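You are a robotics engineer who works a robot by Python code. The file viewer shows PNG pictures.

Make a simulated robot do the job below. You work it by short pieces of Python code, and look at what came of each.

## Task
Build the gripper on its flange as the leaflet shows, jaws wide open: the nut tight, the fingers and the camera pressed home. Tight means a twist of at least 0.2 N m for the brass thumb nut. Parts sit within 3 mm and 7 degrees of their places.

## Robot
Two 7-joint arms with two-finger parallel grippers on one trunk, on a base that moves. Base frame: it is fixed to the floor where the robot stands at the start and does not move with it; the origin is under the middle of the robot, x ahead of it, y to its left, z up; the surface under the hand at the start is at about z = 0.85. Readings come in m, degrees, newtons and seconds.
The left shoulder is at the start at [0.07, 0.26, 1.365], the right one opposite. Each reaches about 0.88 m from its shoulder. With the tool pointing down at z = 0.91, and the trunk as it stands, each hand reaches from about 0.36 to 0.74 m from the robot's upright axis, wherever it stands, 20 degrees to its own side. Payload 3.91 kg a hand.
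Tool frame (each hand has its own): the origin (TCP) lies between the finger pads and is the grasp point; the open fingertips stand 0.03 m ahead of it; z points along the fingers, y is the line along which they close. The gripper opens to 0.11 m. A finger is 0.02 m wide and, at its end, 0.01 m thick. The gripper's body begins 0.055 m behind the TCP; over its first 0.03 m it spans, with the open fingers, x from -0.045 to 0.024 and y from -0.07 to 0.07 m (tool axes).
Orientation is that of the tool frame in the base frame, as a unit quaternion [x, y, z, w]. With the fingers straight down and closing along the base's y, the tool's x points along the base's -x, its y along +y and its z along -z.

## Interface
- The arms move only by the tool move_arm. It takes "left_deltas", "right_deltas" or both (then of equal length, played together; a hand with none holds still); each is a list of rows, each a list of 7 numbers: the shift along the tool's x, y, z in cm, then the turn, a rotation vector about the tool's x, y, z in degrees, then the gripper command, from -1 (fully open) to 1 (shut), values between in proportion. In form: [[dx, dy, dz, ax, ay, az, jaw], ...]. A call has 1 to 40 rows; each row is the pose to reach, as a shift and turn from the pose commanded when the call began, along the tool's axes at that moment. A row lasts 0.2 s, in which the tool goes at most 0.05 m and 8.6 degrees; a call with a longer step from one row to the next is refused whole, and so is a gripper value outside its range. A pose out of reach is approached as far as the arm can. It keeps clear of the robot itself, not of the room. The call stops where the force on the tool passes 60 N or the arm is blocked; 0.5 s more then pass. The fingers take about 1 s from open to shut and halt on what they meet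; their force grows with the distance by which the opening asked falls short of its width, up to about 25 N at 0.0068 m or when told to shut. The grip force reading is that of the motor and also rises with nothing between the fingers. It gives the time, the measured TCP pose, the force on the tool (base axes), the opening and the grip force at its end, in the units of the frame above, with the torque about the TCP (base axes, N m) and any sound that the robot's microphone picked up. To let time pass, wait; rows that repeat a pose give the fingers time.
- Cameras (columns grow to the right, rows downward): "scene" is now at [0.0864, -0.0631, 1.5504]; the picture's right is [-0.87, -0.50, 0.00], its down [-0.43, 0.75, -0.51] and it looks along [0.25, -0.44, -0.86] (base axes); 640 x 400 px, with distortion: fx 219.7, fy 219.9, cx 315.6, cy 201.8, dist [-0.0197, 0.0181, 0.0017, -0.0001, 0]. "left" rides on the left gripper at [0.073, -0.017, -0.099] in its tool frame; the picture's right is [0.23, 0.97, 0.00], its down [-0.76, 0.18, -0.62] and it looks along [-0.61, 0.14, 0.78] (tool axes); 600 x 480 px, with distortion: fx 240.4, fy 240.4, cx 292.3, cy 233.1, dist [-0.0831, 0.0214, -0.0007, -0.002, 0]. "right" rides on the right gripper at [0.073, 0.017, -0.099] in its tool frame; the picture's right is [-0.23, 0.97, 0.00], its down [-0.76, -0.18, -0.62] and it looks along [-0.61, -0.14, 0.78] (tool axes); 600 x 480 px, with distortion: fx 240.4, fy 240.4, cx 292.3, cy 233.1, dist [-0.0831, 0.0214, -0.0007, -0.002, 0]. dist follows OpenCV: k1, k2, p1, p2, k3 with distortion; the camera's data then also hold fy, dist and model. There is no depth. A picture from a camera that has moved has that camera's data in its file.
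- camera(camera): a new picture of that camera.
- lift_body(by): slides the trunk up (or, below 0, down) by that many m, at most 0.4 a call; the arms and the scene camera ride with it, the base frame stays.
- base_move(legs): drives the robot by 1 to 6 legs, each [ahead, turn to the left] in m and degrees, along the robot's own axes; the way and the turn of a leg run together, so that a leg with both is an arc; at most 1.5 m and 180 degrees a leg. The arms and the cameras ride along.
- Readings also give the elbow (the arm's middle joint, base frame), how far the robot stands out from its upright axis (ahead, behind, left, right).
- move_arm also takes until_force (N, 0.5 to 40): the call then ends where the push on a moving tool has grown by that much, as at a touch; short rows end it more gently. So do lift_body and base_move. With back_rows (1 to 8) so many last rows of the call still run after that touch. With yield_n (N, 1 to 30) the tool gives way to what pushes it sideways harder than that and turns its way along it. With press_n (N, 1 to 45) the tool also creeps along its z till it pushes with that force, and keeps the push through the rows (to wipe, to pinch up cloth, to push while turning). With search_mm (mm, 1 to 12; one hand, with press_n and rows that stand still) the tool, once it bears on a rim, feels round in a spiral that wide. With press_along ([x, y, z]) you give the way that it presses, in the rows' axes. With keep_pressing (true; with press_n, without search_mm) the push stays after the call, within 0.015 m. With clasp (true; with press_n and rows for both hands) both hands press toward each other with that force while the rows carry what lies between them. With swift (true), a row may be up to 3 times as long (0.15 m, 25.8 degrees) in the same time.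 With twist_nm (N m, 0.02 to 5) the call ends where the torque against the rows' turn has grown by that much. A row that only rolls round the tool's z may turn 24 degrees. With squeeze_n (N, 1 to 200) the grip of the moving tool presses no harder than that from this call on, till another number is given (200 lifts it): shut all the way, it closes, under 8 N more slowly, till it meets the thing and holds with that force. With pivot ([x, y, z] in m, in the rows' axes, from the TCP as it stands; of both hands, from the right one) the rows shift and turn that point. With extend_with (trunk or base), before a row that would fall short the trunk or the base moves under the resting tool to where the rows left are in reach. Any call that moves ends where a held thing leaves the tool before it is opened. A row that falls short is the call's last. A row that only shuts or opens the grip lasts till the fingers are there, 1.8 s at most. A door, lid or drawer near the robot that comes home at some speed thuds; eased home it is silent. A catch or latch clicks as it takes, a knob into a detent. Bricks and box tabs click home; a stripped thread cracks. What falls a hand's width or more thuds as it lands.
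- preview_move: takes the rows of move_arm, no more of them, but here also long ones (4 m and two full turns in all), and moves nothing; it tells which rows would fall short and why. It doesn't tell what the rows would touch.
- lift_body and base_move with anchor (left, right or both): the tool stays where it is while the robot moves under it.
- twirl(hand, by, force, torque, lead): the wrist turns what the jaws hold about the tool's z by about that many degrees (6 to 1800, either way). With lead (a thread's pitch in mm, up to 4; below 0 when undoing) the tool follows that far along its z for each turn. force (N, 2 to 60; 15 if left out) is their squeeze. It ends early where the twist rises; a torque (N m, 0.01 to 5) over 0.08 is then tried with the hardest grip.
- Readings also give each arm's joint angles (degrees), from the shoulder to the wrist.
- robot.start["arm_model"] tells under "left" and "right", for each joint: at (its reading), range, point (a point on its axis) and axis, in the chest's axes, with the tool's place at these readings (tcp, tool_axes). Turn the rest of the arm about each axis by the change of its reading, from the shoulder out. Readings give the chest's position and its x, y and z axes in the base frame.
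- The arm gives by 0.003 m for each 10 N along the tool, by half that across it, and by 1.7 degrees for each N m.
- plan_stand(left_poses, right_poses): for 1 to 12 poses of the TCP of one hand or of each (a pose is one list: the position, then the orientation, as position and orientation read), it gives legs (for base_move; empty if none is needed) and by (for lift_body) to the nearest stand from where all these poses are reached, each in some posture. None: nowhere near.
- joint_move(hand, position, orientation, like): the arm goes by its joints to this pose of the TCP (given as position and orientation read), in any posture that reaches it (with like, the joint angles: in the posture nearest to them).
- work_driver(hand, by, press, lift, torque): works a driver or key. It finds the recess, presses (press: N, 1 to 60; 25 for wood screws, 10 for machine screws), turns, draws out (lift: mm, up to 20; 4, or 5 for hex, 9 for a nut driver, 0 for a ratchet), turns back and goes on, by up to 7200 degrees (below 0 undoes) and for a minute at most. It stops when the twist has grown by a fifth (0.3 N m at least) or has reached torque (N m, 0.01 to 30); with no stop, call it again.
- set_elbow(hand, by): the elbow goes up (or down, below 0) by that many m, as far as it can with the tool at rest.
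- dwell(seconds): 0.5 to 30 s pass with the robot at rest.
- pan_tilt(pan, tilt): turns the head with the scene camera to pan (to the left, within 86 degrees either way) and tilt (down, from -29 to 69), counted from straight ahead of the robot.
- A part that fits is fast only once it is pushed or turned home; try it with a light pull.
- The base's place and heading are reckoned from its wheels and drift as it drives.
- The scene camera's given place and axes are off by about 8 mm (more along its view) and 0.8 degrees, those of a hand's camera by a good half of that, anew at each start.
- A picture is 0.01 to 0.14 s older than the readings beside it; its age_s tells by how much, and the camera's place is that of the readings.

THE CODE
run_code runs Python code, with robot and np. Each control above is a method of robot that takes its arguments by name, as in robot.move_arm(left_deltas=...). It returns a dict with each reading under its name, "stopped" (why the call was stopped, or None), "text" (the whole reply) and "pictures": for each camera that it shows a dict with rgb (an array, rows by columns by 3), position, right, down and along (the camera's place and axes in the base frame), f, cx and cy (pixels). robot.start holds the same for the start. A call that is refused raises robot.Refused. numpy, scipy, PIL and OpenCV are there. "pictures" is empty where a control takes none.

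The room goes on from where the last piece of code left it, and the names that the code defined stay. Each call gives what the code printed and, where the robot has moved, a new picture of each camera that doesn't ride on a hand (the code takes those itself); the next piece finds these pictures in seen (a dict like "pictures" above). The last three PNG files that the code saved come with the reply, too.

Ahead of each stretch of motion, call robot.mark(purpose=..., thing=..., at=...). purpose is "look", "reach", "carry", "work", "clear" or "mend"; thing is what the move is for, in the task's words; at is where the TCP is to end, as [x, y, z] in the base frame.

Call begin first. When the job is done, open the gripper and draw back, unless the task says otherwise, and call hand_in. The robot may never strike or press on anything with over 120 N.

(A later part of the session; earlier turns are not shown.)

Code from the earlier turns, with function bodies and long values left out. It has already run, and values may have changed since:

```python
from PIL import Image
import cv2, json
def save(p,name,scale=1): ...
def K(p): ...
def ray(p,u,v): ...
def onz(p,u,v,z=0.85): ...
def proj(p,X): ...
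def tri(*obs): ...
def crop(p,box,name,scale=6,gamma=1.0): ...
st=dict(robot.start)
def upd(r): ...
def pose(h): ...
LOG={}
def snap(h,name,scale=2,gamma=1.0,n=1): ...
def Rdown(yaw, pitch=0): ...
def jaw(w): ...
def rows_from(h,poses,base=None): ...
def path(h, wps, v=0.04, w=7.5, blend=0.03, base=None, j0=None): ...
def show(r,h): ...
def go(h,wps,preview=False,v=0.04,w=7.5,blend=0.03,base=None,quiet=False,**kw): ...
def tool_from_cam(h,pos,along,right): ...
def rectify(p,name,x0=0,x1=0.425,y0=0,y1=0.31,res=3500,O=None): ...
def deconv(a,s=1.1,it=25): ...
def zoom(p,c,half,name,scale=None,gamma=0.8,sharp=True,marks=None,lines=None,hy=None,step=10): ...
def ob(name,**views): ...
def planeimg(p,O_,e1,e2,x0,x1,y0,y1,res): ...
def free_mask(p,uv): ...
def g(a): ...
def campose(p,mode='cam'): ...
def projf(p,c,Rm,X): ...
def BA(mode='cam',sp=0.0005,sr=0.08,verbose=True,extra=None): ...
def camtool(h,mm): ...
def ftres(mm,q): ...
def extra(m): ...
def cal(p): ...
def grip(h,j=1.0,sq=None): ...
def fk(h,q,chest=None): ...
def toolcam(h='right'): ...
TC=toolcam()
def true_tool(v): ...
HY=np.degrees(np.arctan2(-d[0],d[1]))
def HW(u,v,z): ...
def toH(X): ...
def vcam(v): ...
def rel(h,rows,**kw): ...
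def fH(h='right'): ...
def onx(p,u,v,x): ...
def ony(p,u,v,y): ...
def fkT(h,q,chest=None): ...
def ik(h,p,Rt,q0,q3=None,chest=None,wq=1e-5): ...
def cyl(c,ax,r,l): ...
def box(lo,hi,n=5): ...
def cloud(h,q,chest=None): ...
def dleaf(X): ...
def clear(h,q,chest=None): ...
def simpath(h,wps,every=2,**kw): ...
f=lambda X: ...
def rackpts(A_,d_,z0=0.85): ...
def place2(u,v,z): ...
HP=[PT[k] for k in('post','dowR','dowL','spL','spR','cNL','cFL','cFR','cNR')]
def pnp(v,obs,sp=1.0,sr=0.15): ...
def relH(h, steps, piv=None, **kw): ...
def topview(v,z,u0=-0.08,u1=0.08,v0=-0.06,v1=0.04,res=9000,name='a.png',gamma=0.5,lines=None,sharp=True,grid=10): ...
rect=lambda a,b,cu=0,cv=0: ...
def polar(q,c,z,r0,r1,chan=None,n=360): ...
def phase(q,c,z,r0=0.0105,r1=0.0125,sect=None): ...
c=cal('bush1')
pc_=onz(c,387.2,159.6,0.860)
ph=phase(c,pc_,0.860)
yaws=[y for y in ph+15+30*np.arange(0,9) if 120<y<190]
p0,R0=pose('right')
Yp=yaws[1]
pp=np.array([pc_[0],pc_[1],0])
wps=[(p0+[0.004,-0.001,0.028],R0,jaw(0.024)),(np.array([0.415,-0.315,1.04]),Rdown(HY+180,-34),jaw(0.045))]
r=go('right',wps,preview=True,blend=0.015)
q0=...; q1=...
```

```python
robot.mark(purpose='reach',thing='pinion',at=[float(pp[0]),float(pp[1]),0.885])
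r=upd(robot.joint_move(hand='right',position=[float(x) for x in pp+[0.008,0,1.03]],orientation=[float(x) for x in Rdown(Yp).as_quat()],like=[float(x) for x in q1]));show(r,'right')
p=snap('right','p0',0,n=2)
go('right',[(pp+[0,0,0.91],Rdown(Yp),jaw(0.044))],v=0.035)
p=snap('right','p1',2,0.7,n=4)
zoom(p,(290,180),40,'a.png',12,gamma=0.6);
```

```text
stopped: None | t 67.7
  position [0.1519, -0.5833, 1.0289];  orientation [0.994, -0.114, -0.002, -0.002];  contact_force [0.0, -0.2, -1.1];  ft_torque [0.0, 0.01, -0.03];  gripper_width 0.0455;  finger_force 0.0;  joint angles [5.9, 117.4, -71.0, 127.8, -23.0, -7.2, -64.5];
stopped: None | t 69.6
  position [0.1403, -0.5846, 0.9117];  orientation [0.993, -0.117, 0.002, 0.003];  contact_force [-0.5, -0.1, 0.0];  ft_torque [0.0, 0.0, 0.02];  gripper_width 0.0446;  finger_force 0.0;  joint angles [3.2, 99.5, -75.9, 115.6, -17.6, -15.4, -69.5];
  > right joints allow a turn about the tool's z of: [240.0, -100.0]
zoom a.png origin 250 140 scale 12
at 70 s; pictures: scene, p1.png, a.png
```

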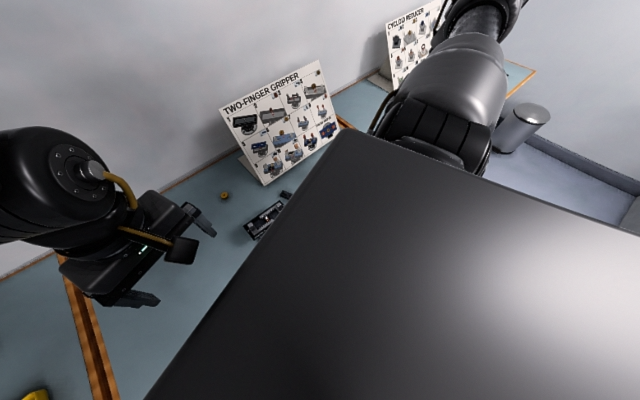

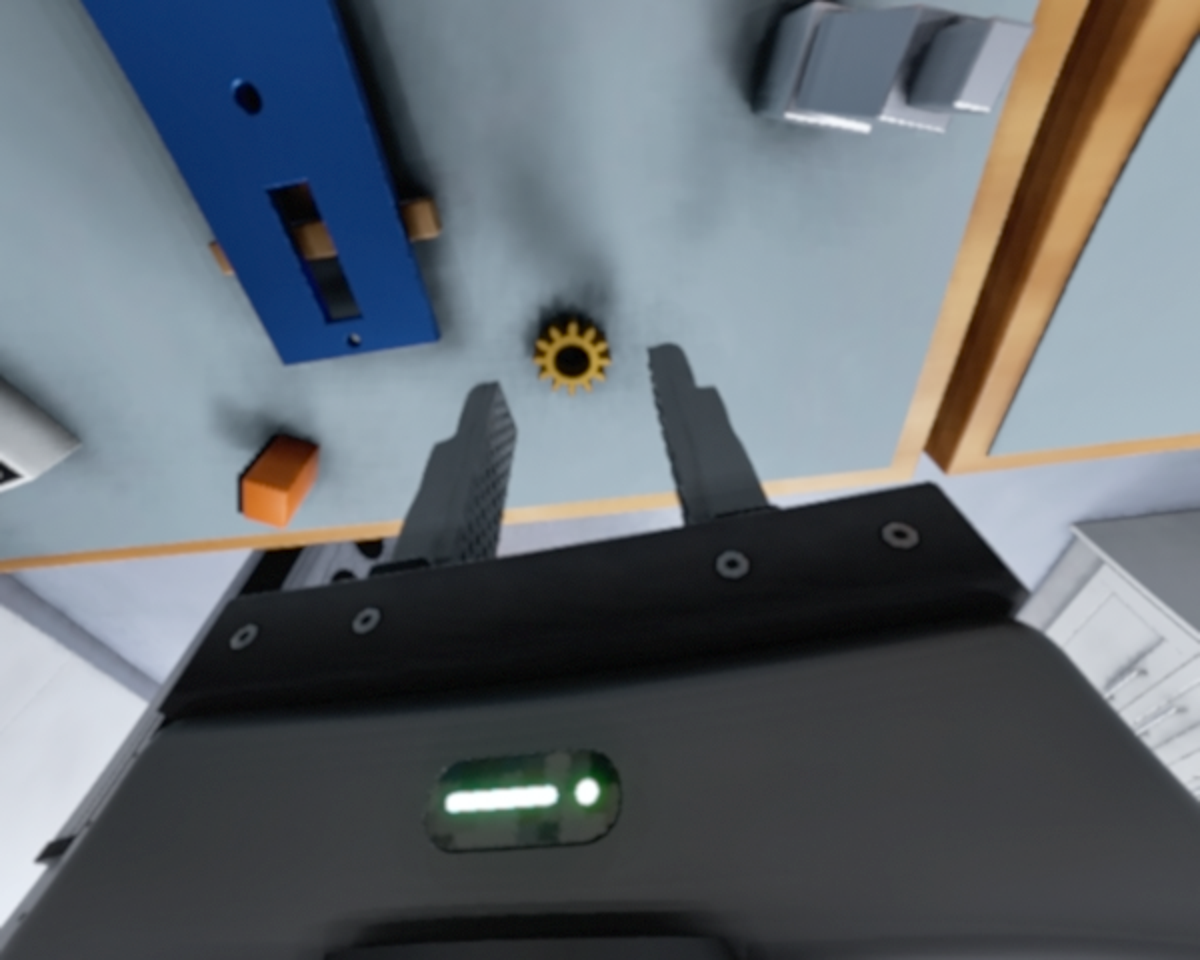

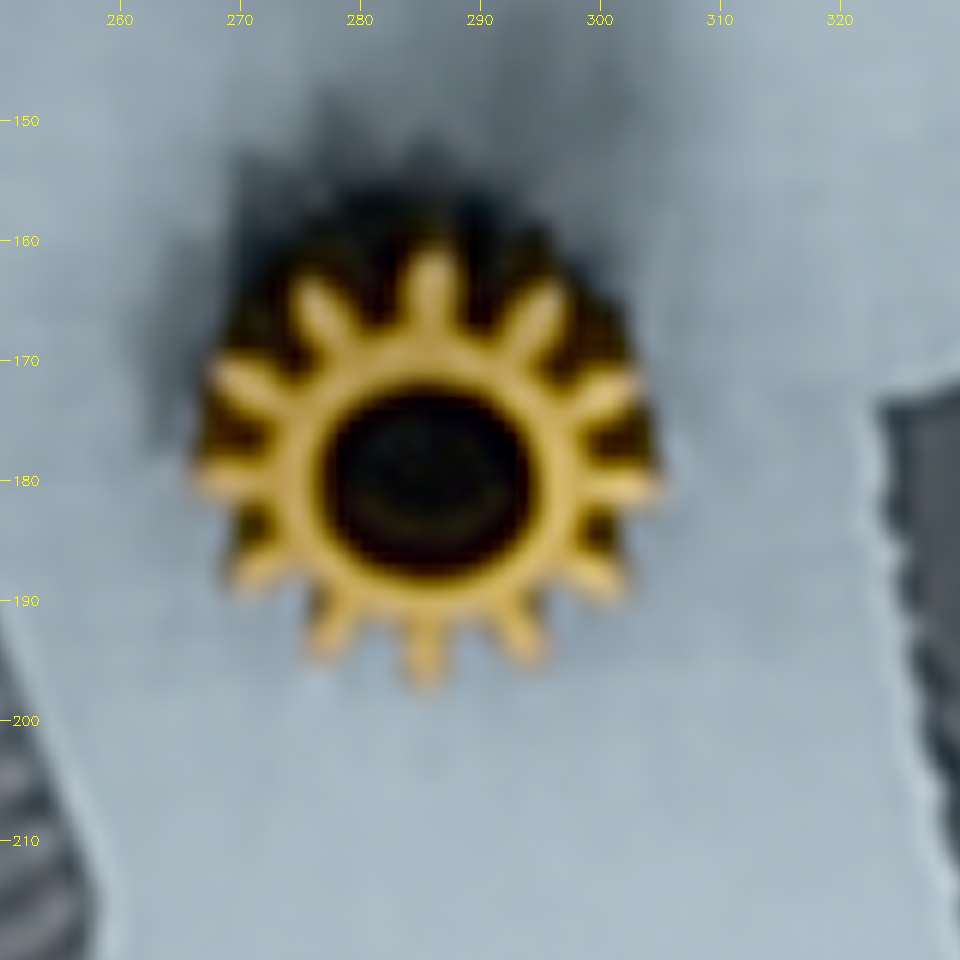

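```python
c=cal('p1')
print(tri((c,285.7,180.0),(cal('bush1'),387.2,159.6),(cal('ov1'),347.6,127.1)))
for z in[0.858,0.860,0.862]:
    a_,b_=onz(c,265.6,179.7,z),onz(c,305.6,180.7,z);e_,f_=onz(c,286.2,160.3,z),onz(c,285.6,197.8,z)
    print(z,(a_+b_+e_+f_)/4,np.linalg.norm(a_-b_),np.linalg.norm(e_-f_),'bore',np.linalg.norm(onz(c,276.3,180,z)-onz(c,295,180.2,z)))
pc_=(onz(c,265.6,179.7,0.86)+onz(c,305.6,180.7,0.86)+onz(c,286.2,160.3,0.86)+onz(c,285.6,197.8,0.86))/4
print('phase',phase(c,pc_,0.86),'yaw',LOG['p1']['tR'].as_euler('zyx',degrees=True),LOG['p1']['tR'].inv().apply(pc_-LOG['p1']['tp']))
zoom(c,(285,175),40,'a.png',12,gamma=0.35,lines=[proj(c,[pc_+[0.014*np.cos(a),0.014*np.sin(a),dz] for a in np.linspace(0,2*np.pi,40)]) for dz in(0,-0.01)]);
```

```text
(array([ 0.143 , -0.5842,  0.8627]), [array([ 0.4, -0.7]), array([0.2, 0.4]), array([0.3, 0. ])])
0.858 [ 0.1406 -0.5827  0.858 ] 0.02827427066709076 0.0288559658145561 bore 0.013207587817523826
0.86 [ 0.1414 -0.5831  0.86  ] 0.027912245988452187 0.028486493092383422 bore 0.013038477434747746
0.862 [ 0.1423 -0.5836  0.862 ] 0.02755022130981363 0.028117020370210664 bore 0.01286936705197158
phase 1.6899807425700535 yaw [ 13.4404   0.1874 179.6317] [ 0.0005 -0.002   0.0517]
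zoom a.png origin 245 135 scale 12
at 70 s; pictures: a.png
```

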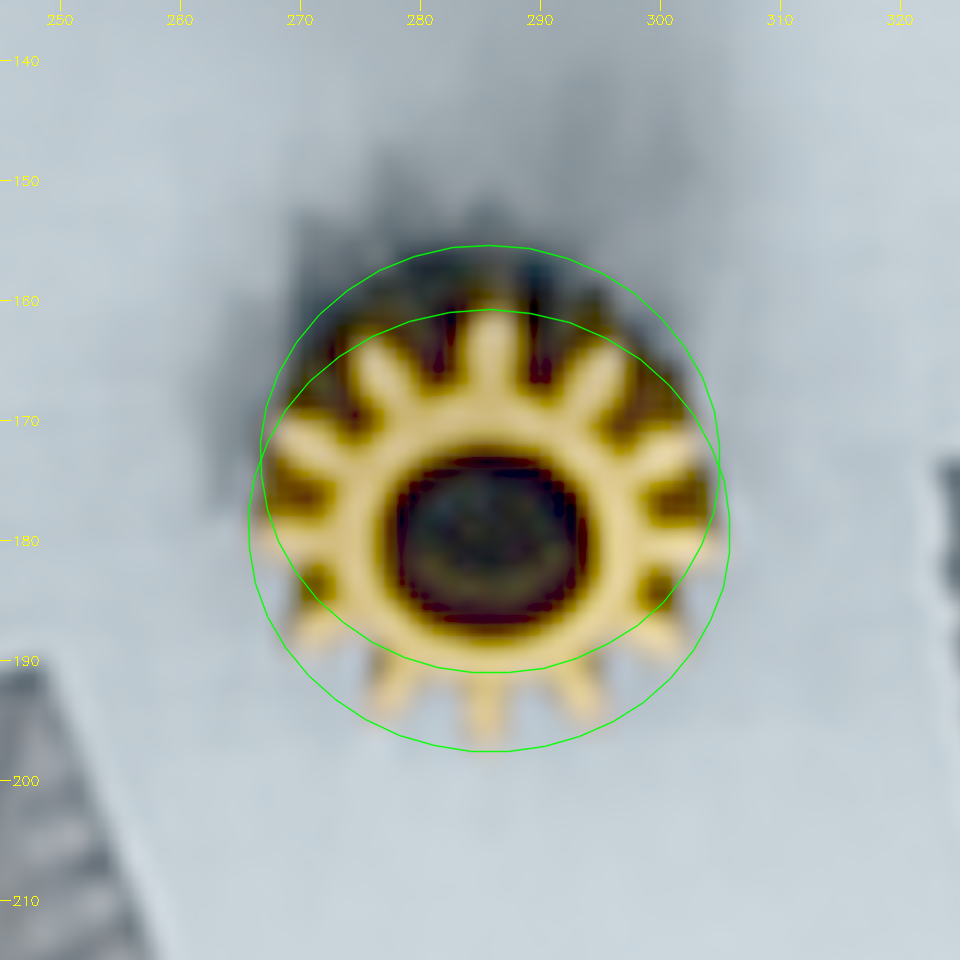

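```python
j=jaw(0.038)
rel('right',[[0.03,-0.12,0.8,0,0,0,j],[0.05,-0.2,1.8,0,0,0,j],[0.05,-0.2,2.45,0,0,0,j],[0.05,-0.2,2.62,0,0,0,j]])
p=snap('right','p2',0,n=4)
grip('right',1,18)
p=snap('right','p3',0,n=4)
a=zoom(LOG['p2'],(289,197),40,None,9,gamma=0.6);b=zoom(p,(289,197),40,None,9,gamma=0.6);Image.fromarray(np.hstack([a,b])).save('a.png')
```

```text
stopped: None | t 70.7
  position [0.1422, -0.5829, 0.8846];  orientation [0.993, -0.117, 0.001, 0.003];  contact_force [0.5, -0.9, -0.8];  ft_torque [-0.05, -0.02, 0.02];  gripper_width 0.0374;  finger_force 0.0;  joint angles [2.9, 95.2, -75.7, 111.9, -17.7, -16.0, -70.3];
  > right joints allow a turn about the tool's z of: [240.0, -100.0]
stopped: None | t 71.7
  position [0.142, -0.5827, 0.8843];  orientation [0.993, -0.117, 0.001, 0.002];  contact_force [-0.9, 0.6, 1.4];  ft_torque [0.01, 0.02, -0.02];  gripper_width 0.0262;  finger_force 16.3;  joint angles [2.9, 95.2, -75.7, 111.9, -17.7, -16.1, -70.3];
  > right joints allow a turn about the tool's z of: [240.0, -100.0]
zoom None origin 249 157 scale 9
zoom None origin 249 157 scale 9
at 72 s; pictures: scene, a.png
```

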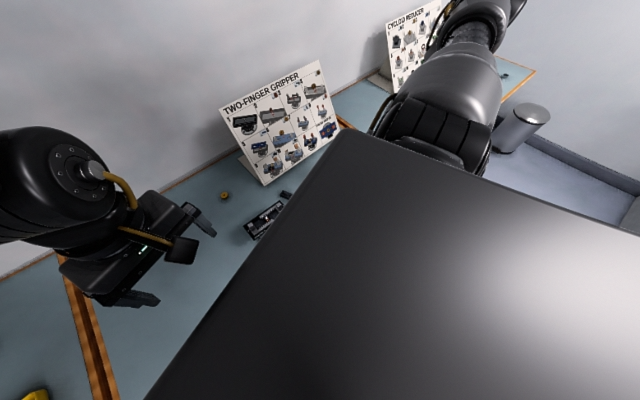

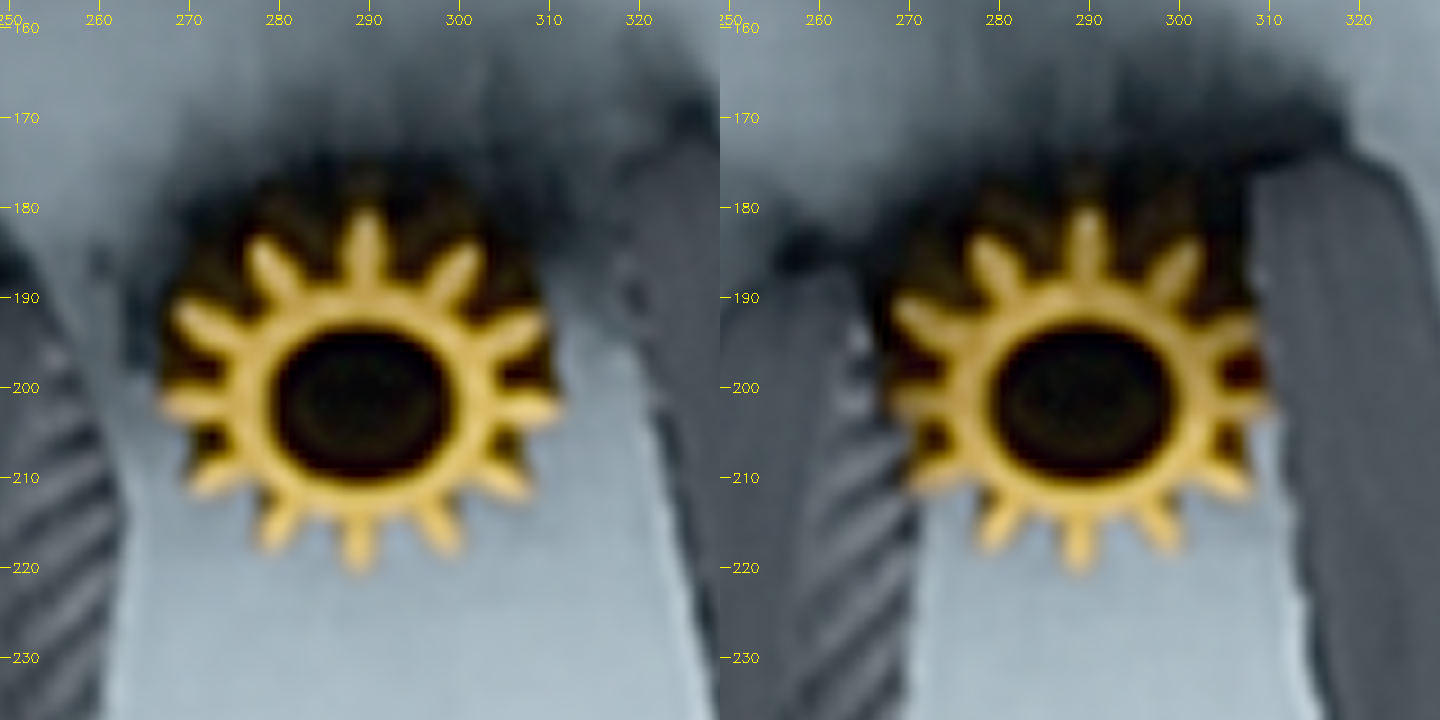

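```python
zt=st['right_position'][2]-0.860
pin_t=onz(TC,289.2,201.7,zt);print(pin_t)
q=dict(TC);q['avg']=LOG['p3']['avg'];print('phase tool',phase(q,pin_t,zt,sect=lambda a:(np.abs(np.sin(np.radians(a)))<0.87)*1.0))
Rp=Rdown(HY+195)
tp=HW(0,0,0.970)-Rp.apply([pin_t[0],pin_t[1],0])
p0,R0=pose('right')
wps=[(p0+[0.004,0,0.09],R0,1),(np.array([0.27,-0.42,1.005]),Rdown(170),1),(tp+[0,0,0.035],Rp,1),(tp,Rp,1)]
r=go('right',wps,preview=True,blend=0.02)
if 'every row' in r['text']:
    robot.mark(purpose='carry',thing='pinion',at=[float(x) for x in HW(0,0,0.947)])
    go('right',wps,blend=0.02)
    p=snap('right','p4',0,n=6)
    zoom(p,(290,190),125,'a.png',6,hy=75,gamma=0.45,marks=proj(cal(p),HP));
    print(toH(p['tp']+p['tR'].apply(pin_t)))
```

```text
[-0.001   0.0001  0.0243]
phase tool 14.588379784539567
16 every row is in reach
stopped: None | t 75.7
  position [0.3802, -0.2448, 0.9688];  orientation [0.999, -0.038, 0.001, 0.0];  contact_force [0.2, 0.0, 0.0];  ft_torque [0.02, 0.03, -0.04];  gripper_width 0.0262;  finger_force 16.1;  joint angles [83.7, 36.6, -113.5, 125.1, -70.1, -19.7, 0.4];
  > right joints allow a turn about the tool's z of: [170.0, -170.0]
zoom a.png origin 165 115 scale 6
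[-0.0015 -0.0008  0.9445]
at 76 s; pictures: scene, a.png
```

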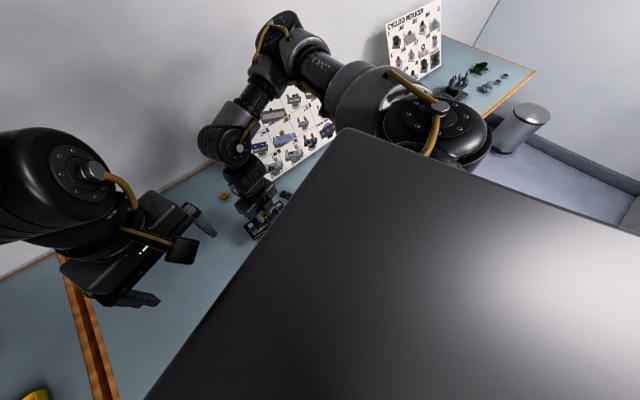

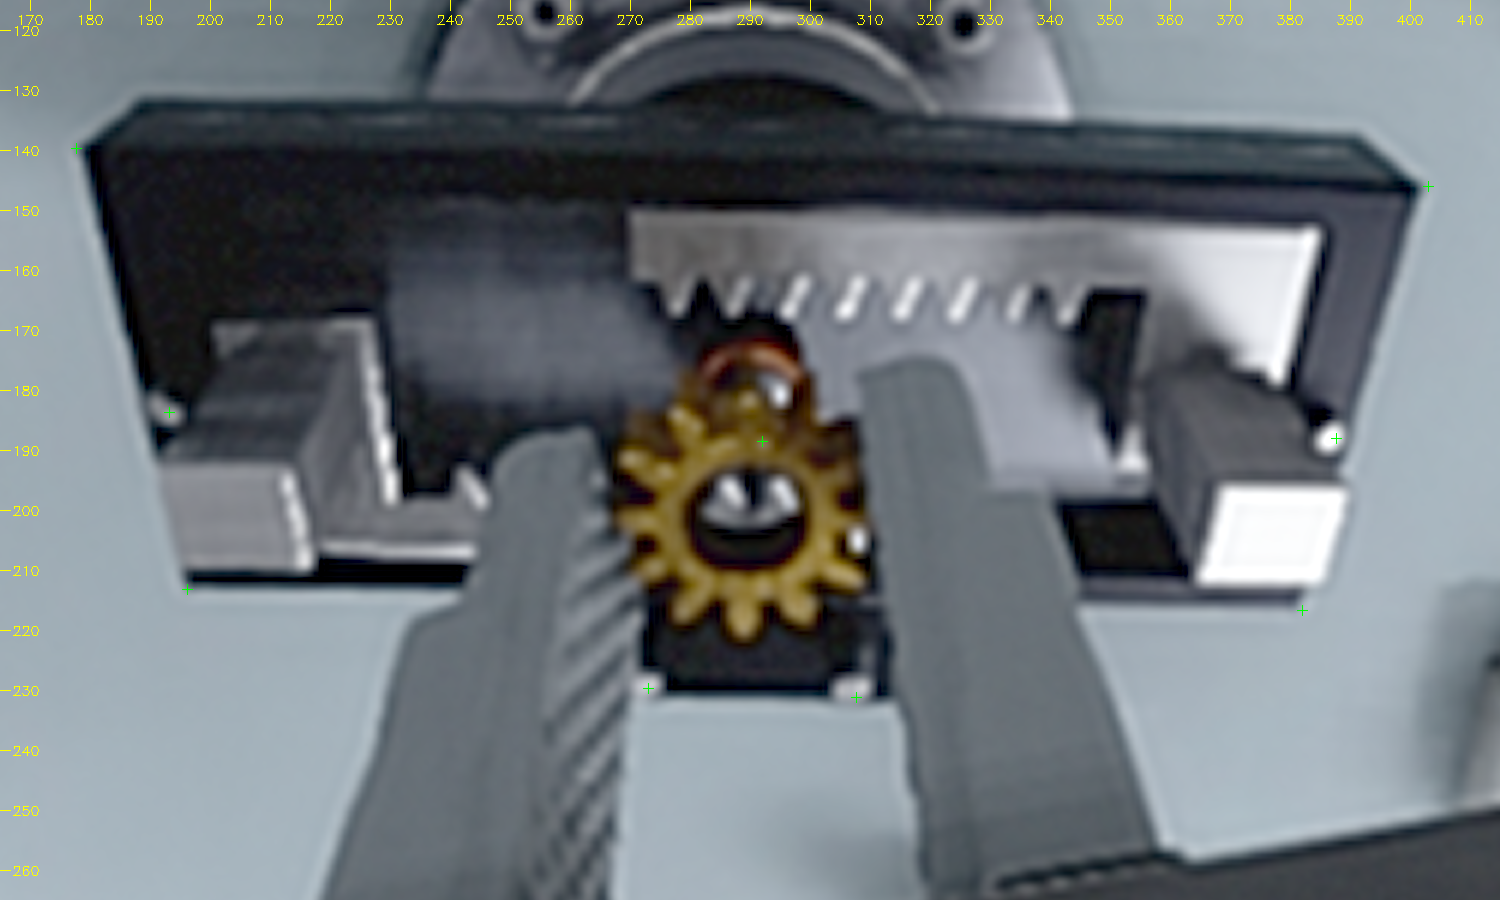

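```python
t,Rr=pnp('p4',dict(cFL=(178.2,139.3),cFR=(402,146.2),cNL=(195.8,212.8),cNR=(381.8,216),dowR=(386.5,188),spR=(306.8,230.2)),sp=1.5)
e=toH(t+Rr.apply(pin_t));print(e,np.degrees(np.arctan2(*Rr.apply([np.cos(np.radians(14.7)),np.sin(np.radians(14.7)),0])[[1,0]]))-HY)
topview('p4',0.9175,-0.04,0.04,-0.03,0.03,14000,'b.png',lines=[[(0,-0.03),(0,0.03)],[(0.0062*np.cos(a),0.0062*np.sin(a)) for a in np.linspace(0,6.3,30)]]);
dz=(0.9300-e[2])*1e3
relH('right',[(-e[0]*1e3*k,-e[1]*1e3*k,dz*s_,0,1) for k,s_ in[(0.6,0.15),(1,0.45),(1,0.75),(1,0.93),(1,1)]],until_force=3)
p=snap('right','p5',0,n=6)
zoom(p,(290,190),125,'a.png',6,hy=75,gamma=0.45,marks=proj(cal(p),HP));
```

```text
pnp d [ 0.06 -0.44  0.87  0.01 -0.01  0.06] res [-0.2  0.3  0.4 -0.2  0.2 -0.1 -0.4  0.4  0.  -0.4  0.   0.1]
[-0.0011 -0.0005  0.9454] 0.3016535448064275
stopped: None | t 77.0
  position [0.3796, -0.2452, 0.9556];  orientation [0.999, -0.038, 0.001, 0.0];  contact_force [-0.9, 0.7, -0.5];  ft_torque [0.06, -0.03, 0.03];  gripper_width 0.0262;  finger_force 16.4;  joint angles [81.8, 36.7, -113.8, 123.1, -69.0, -21.0, -1.9];
  > right joints allow a turn about the tool's z of: [170.0, -170.0]
  H pos [ -1.2  -0.2 955.6] force UVz [-0.4 -1.1 -0.5]
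zoom a.png origin 165 115 scale 6
at 77 s; pictures: scene, b.png, a.png
```

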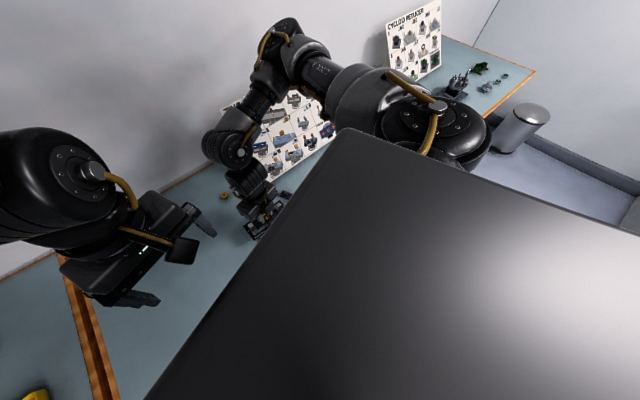

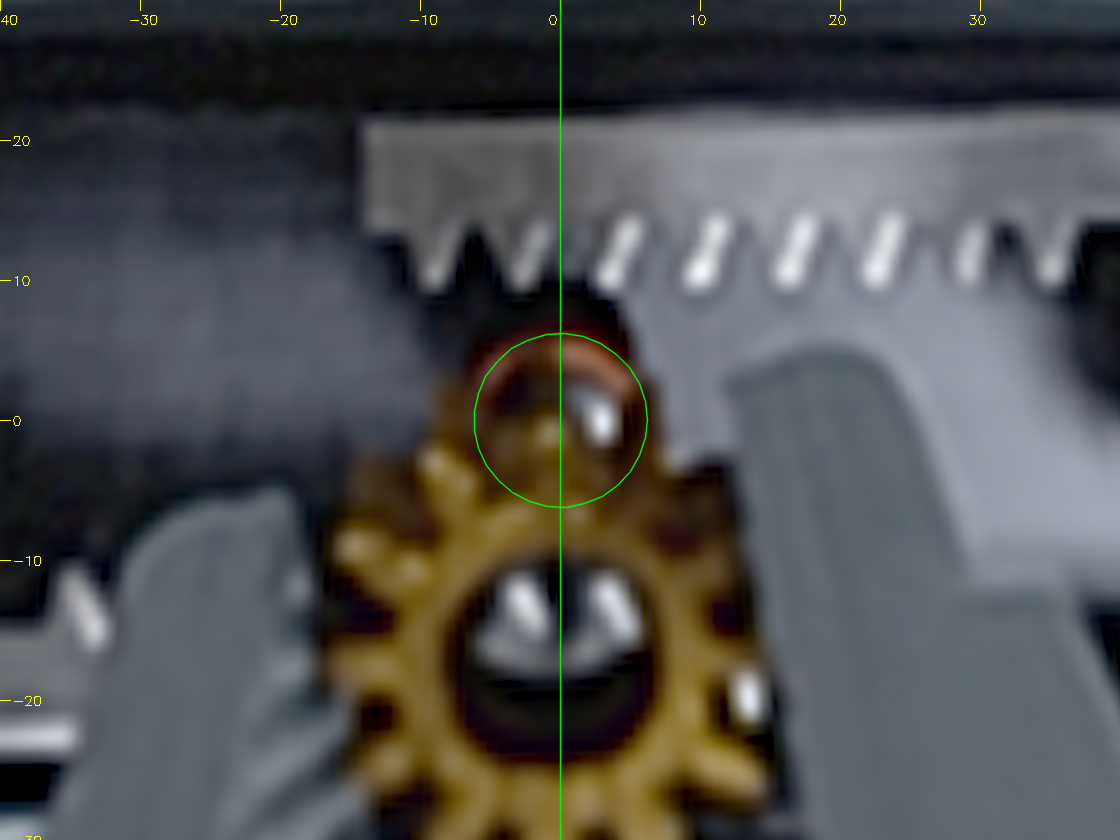

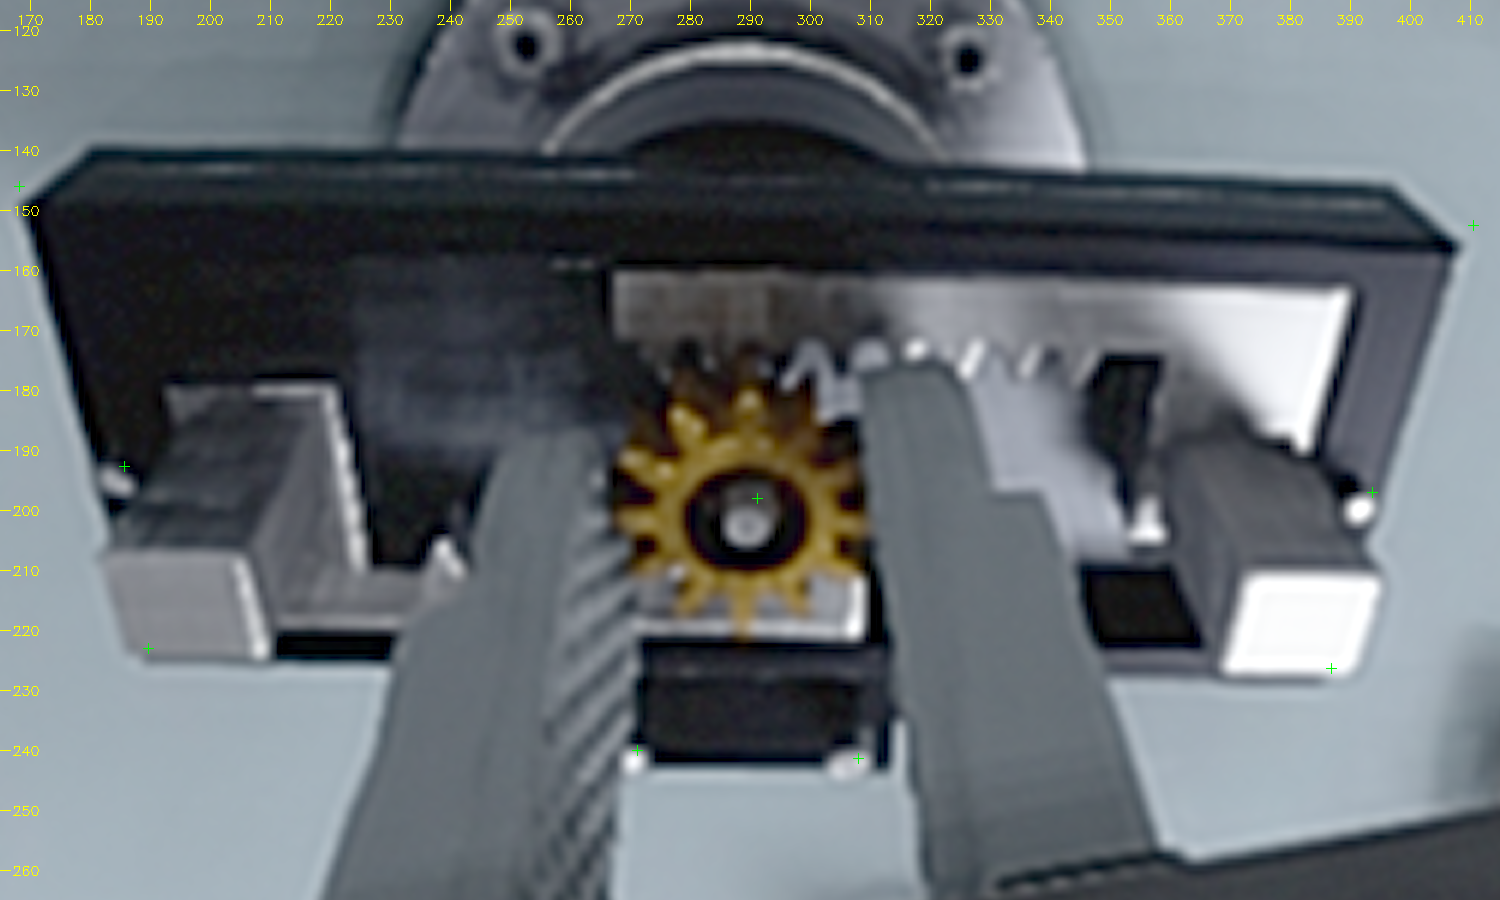

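```python
t,Rr=pnp('p5',dict(cFL=(168.6,148.6),cFR=(408.7,156),dowR=(391.7,200),spR=(306.3,242.5),spL=(270,241.6)),sp=2)
e=toH(t+Rr.apply(pin_t));print(e)
du,dv=np.clip(-e[:2]*1e3,-0.6,0.6)
relH('right',[(du,dv,-z,0,1) for z in[0.8,1.8,2.8,3.8,4.8,5.6,6.2]],until_force=3)
p=snap('right','p6',0,n=6)
zoom(p,(290,195),50,'a.png',10,gamma=0.45);
```

```text
pnp d [ 1.64 -1.31  0.37  0.07 -0.    0.15] res [ 0.1  0.3  0.3 -0.2 -0.3 -0.6  0.2  0.1 -0.3  0.4]
[-0.0002  0.0008  0.9317]
stopped: None | t 78.6
  position [0.3807, -0.2465, 0.9504];  orientation [0.999, -0.038, 0.001, 0.0];  contact_force [0.5, 0.2, 0.2];  ft_torque [0.02, -0.04, -0.01];  gripper_width 0.0262;  finger_force 16.3;  joint angles [81.0, 36.6, -113.9, 122.5, -68.6, -21.7, -2.4];
  > right joints allow a turn about the tool's z of: [170.0, -170.0]
  H pos [ -0.3   1.2 950.4] force UVz [-0.4  0.4  0.2]
zoom a.png origin 240 145 scale 10
at 79 s; pictures: scene, a.png
```

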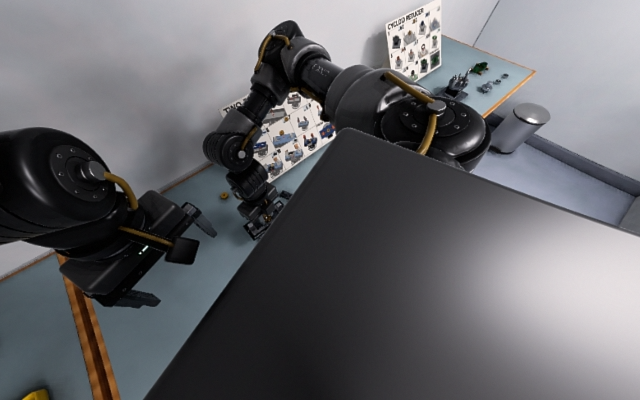

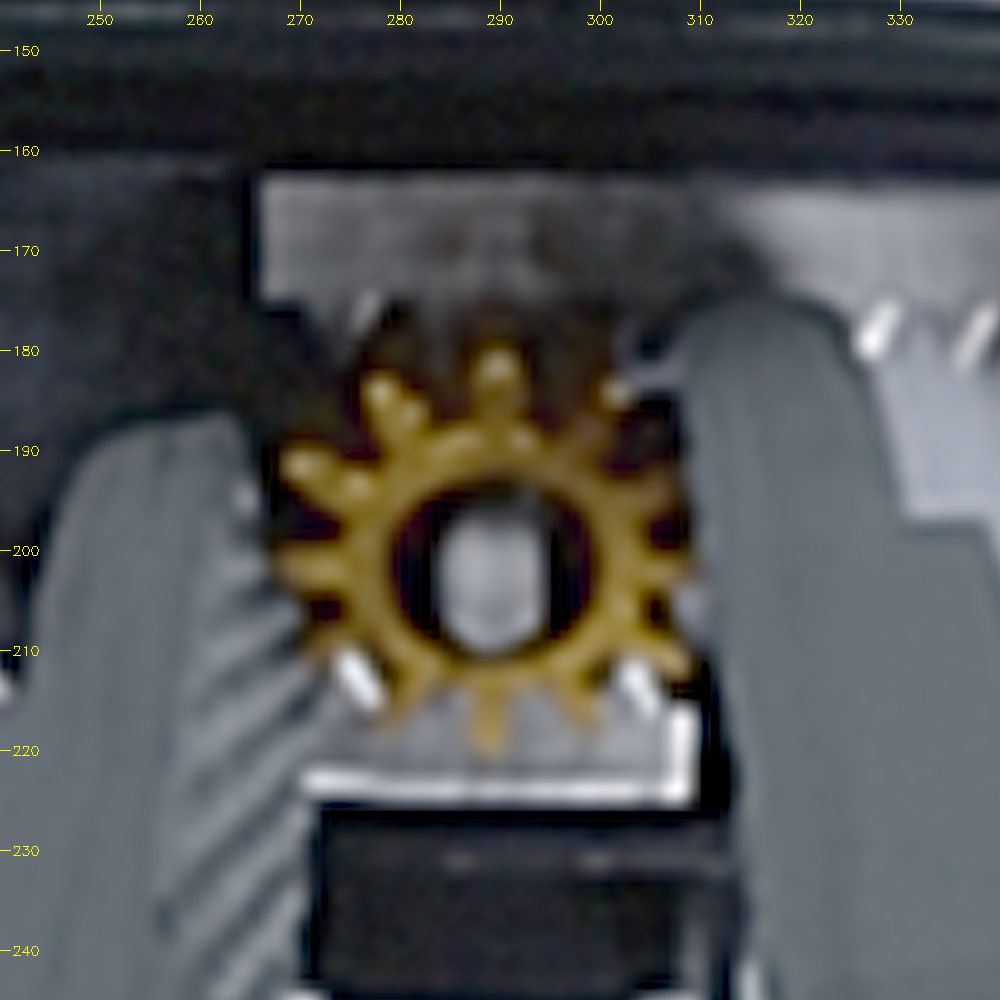

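```python
relH('right',[(0,0,-z,0,1) for z in[0.8,1.6,2.3,3.0]],until_force=3)
p=snap('right','p7',0,n=4)
robot.mark(purpose='clear',thing='pinion',at=[float(x) for x in HW(0,0,0.99)])
grip('right',jaw(0.035))
p=snap('right','p8',0,n=6)
a=zoom(LOG['p7'],(289,200),40,None,9,gamma=0.45);b=zoom(p,(289,200),40,None,9,gamma=0.45);Image.fromarray(np.hstack([a,b])).save('a.png')
zoom(p,(290,195),135,'b.png',5,hy=75,gamma=0.45,marks=proj(cal(p),HP));
```

```text
stopped: stopped in row 4 (right hand): the force on the tool changed by as much as was asked; the commanded pose now lies on the row's line, as far along as the tool got | t 79.9
  position [0.3804, -0.2464, 0.9489];  orientation [0.999, -0.038, 0.001, 0.0];  contact_force [0.2, -1.0, 1.5];  ft_torque [0.03, 0.04, 0.02];  gripper_width 0.0262;  finger_force 16.8;  joint angles [80.9, 36.7, -113.8, 122.3, -68.5, -21.7, -2.6];
  > right joints allow a turn about the tool's z of: [170.0, -170.0]
  > stopped in row 4 (right hand): the force on the tool changed by as much as was asked; the commanded pose now lies on the row's line, as far along as the tool got
  H pos [ -0.3   0.9 948.9] force UVz [0.9 0.5 1.5]
stopped: None | t 80.5
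  position [0.3804, -0.2454, 0.9494];  orientation [0.999, -0.038, 0.001, 0.0];  contact_force [-0.2, -0.3, 0.5];  ft_torque [-0.04, -0.02, -0.01];  gripper_width 0.0351;  finger_force 0.0;  joint angles [80.8, 36.6, -113.8, 122.4, -68.5, -21.8, -2.5];
  > right joints allow a turn about the tool's z of: [170.0, -170.0]
zoom None origin 249 160 scale 9
zoom None origin 249 160 scale 9
zoom b.png origin 155 120 scale 5
at 81 s; pictures: scene, a.png, b.png
```

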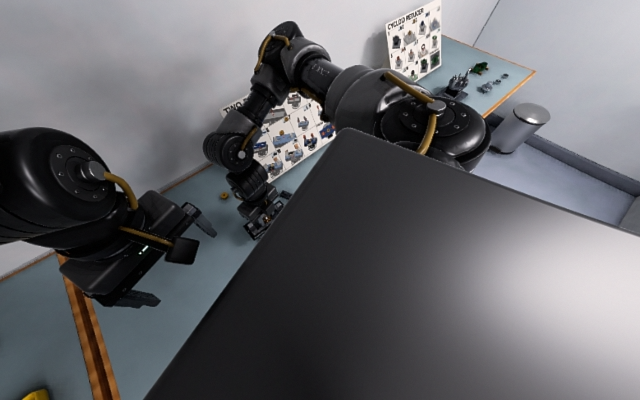

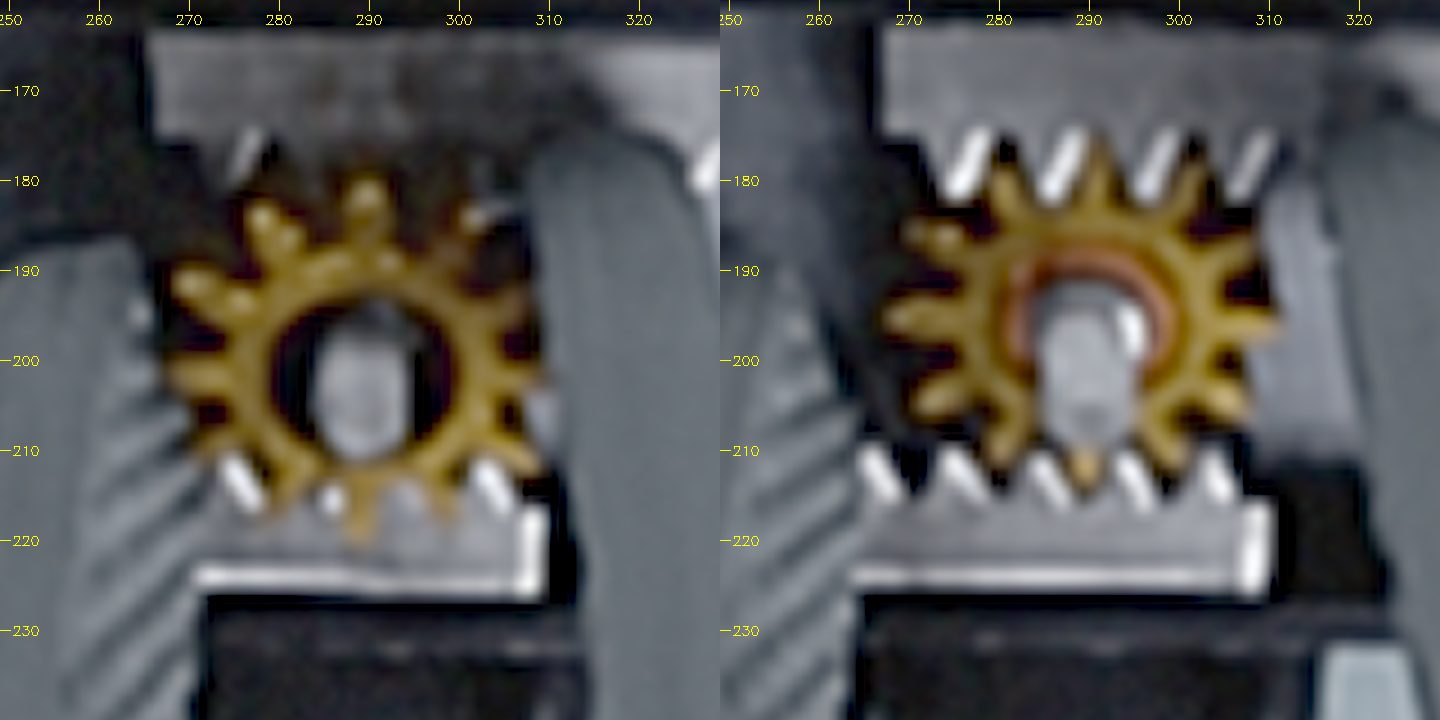

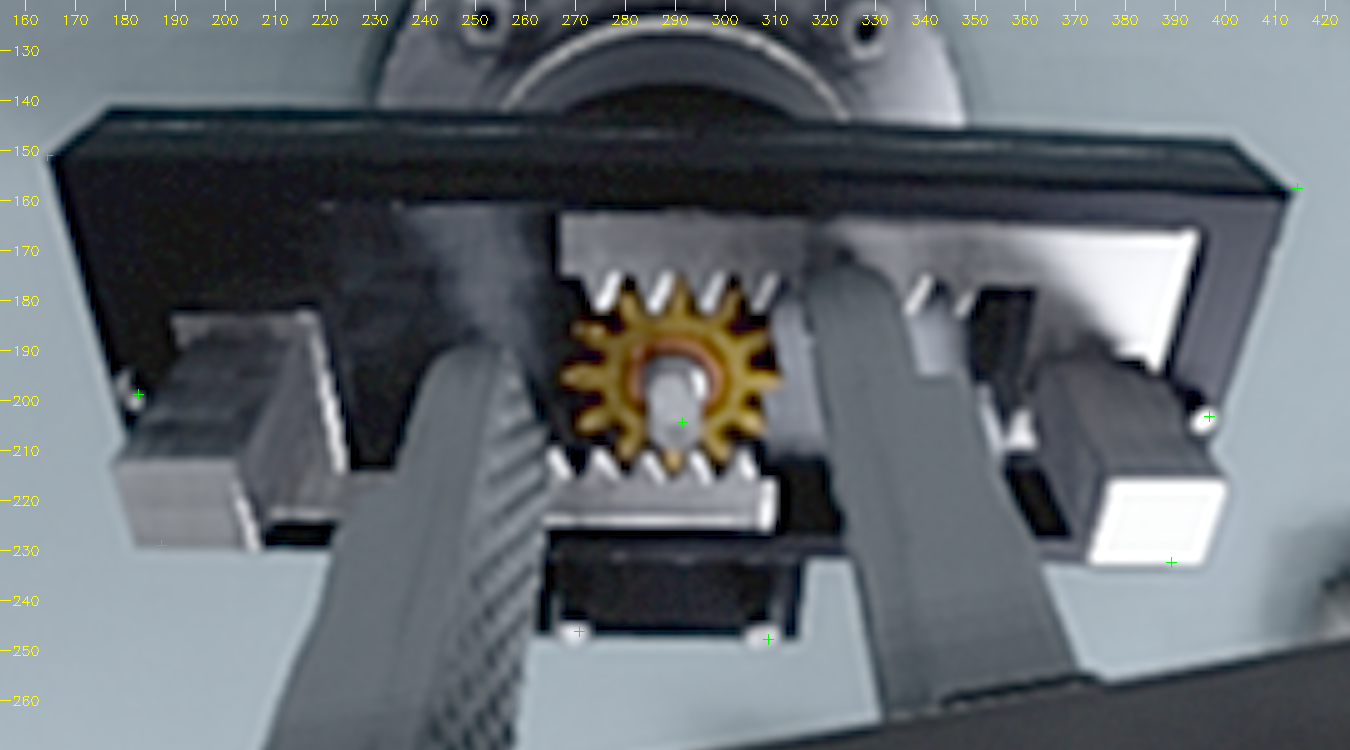

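```python
p0,R0=pose('right')
pc0=np.array([0.2484,-0.5445,0])
wps=[(p0+[0,0,0.055],R0,jaw(0.036)),(np.array([0.29,-0.46,1.0]),Rdown(163),jaw(0.075)),(pc0+[0,0,0.955],Rdown(161),jaw(0.075)),(pc0+[0,0,0.925],Rdown(161),jaw(0.075))]
r=go('right',wps,preview=True,blend=0.02)
if 'every row' in r['text']:
    robot.mark(purpose='reach',thing='cover plate',at=[0.2484,-0.5445,0.889])
    go('right',wps,blend=0.02)
    p=snap('right','c1',2,0.7,n=4)
    zoom(p,(285,160),120,'a.png',5,hy=110,gamma=0.6);
```

```text
13 every row is in reach
stopped: None | t 84.2
  position [0.2494, -0.5451, 0.9261];  orientation [0.987, -0.163, 0.002, 0.0];  contact_force [0.1, -0.5, 0.5];  ft_torque [0.01, -0.03, -0.03];  gripper_width 0.0749;  finger_force 0.1;  joint angles [81.4, 89.4, -125.0, 115.2, -49.2, -17.3, -51.9];
  > right joints allow a turn about the tool's z of: [220.0, -120.0]
zoom a.png origin 165 50 scale 5
at 84 s; pictures: scene, c1.png, a.png
```

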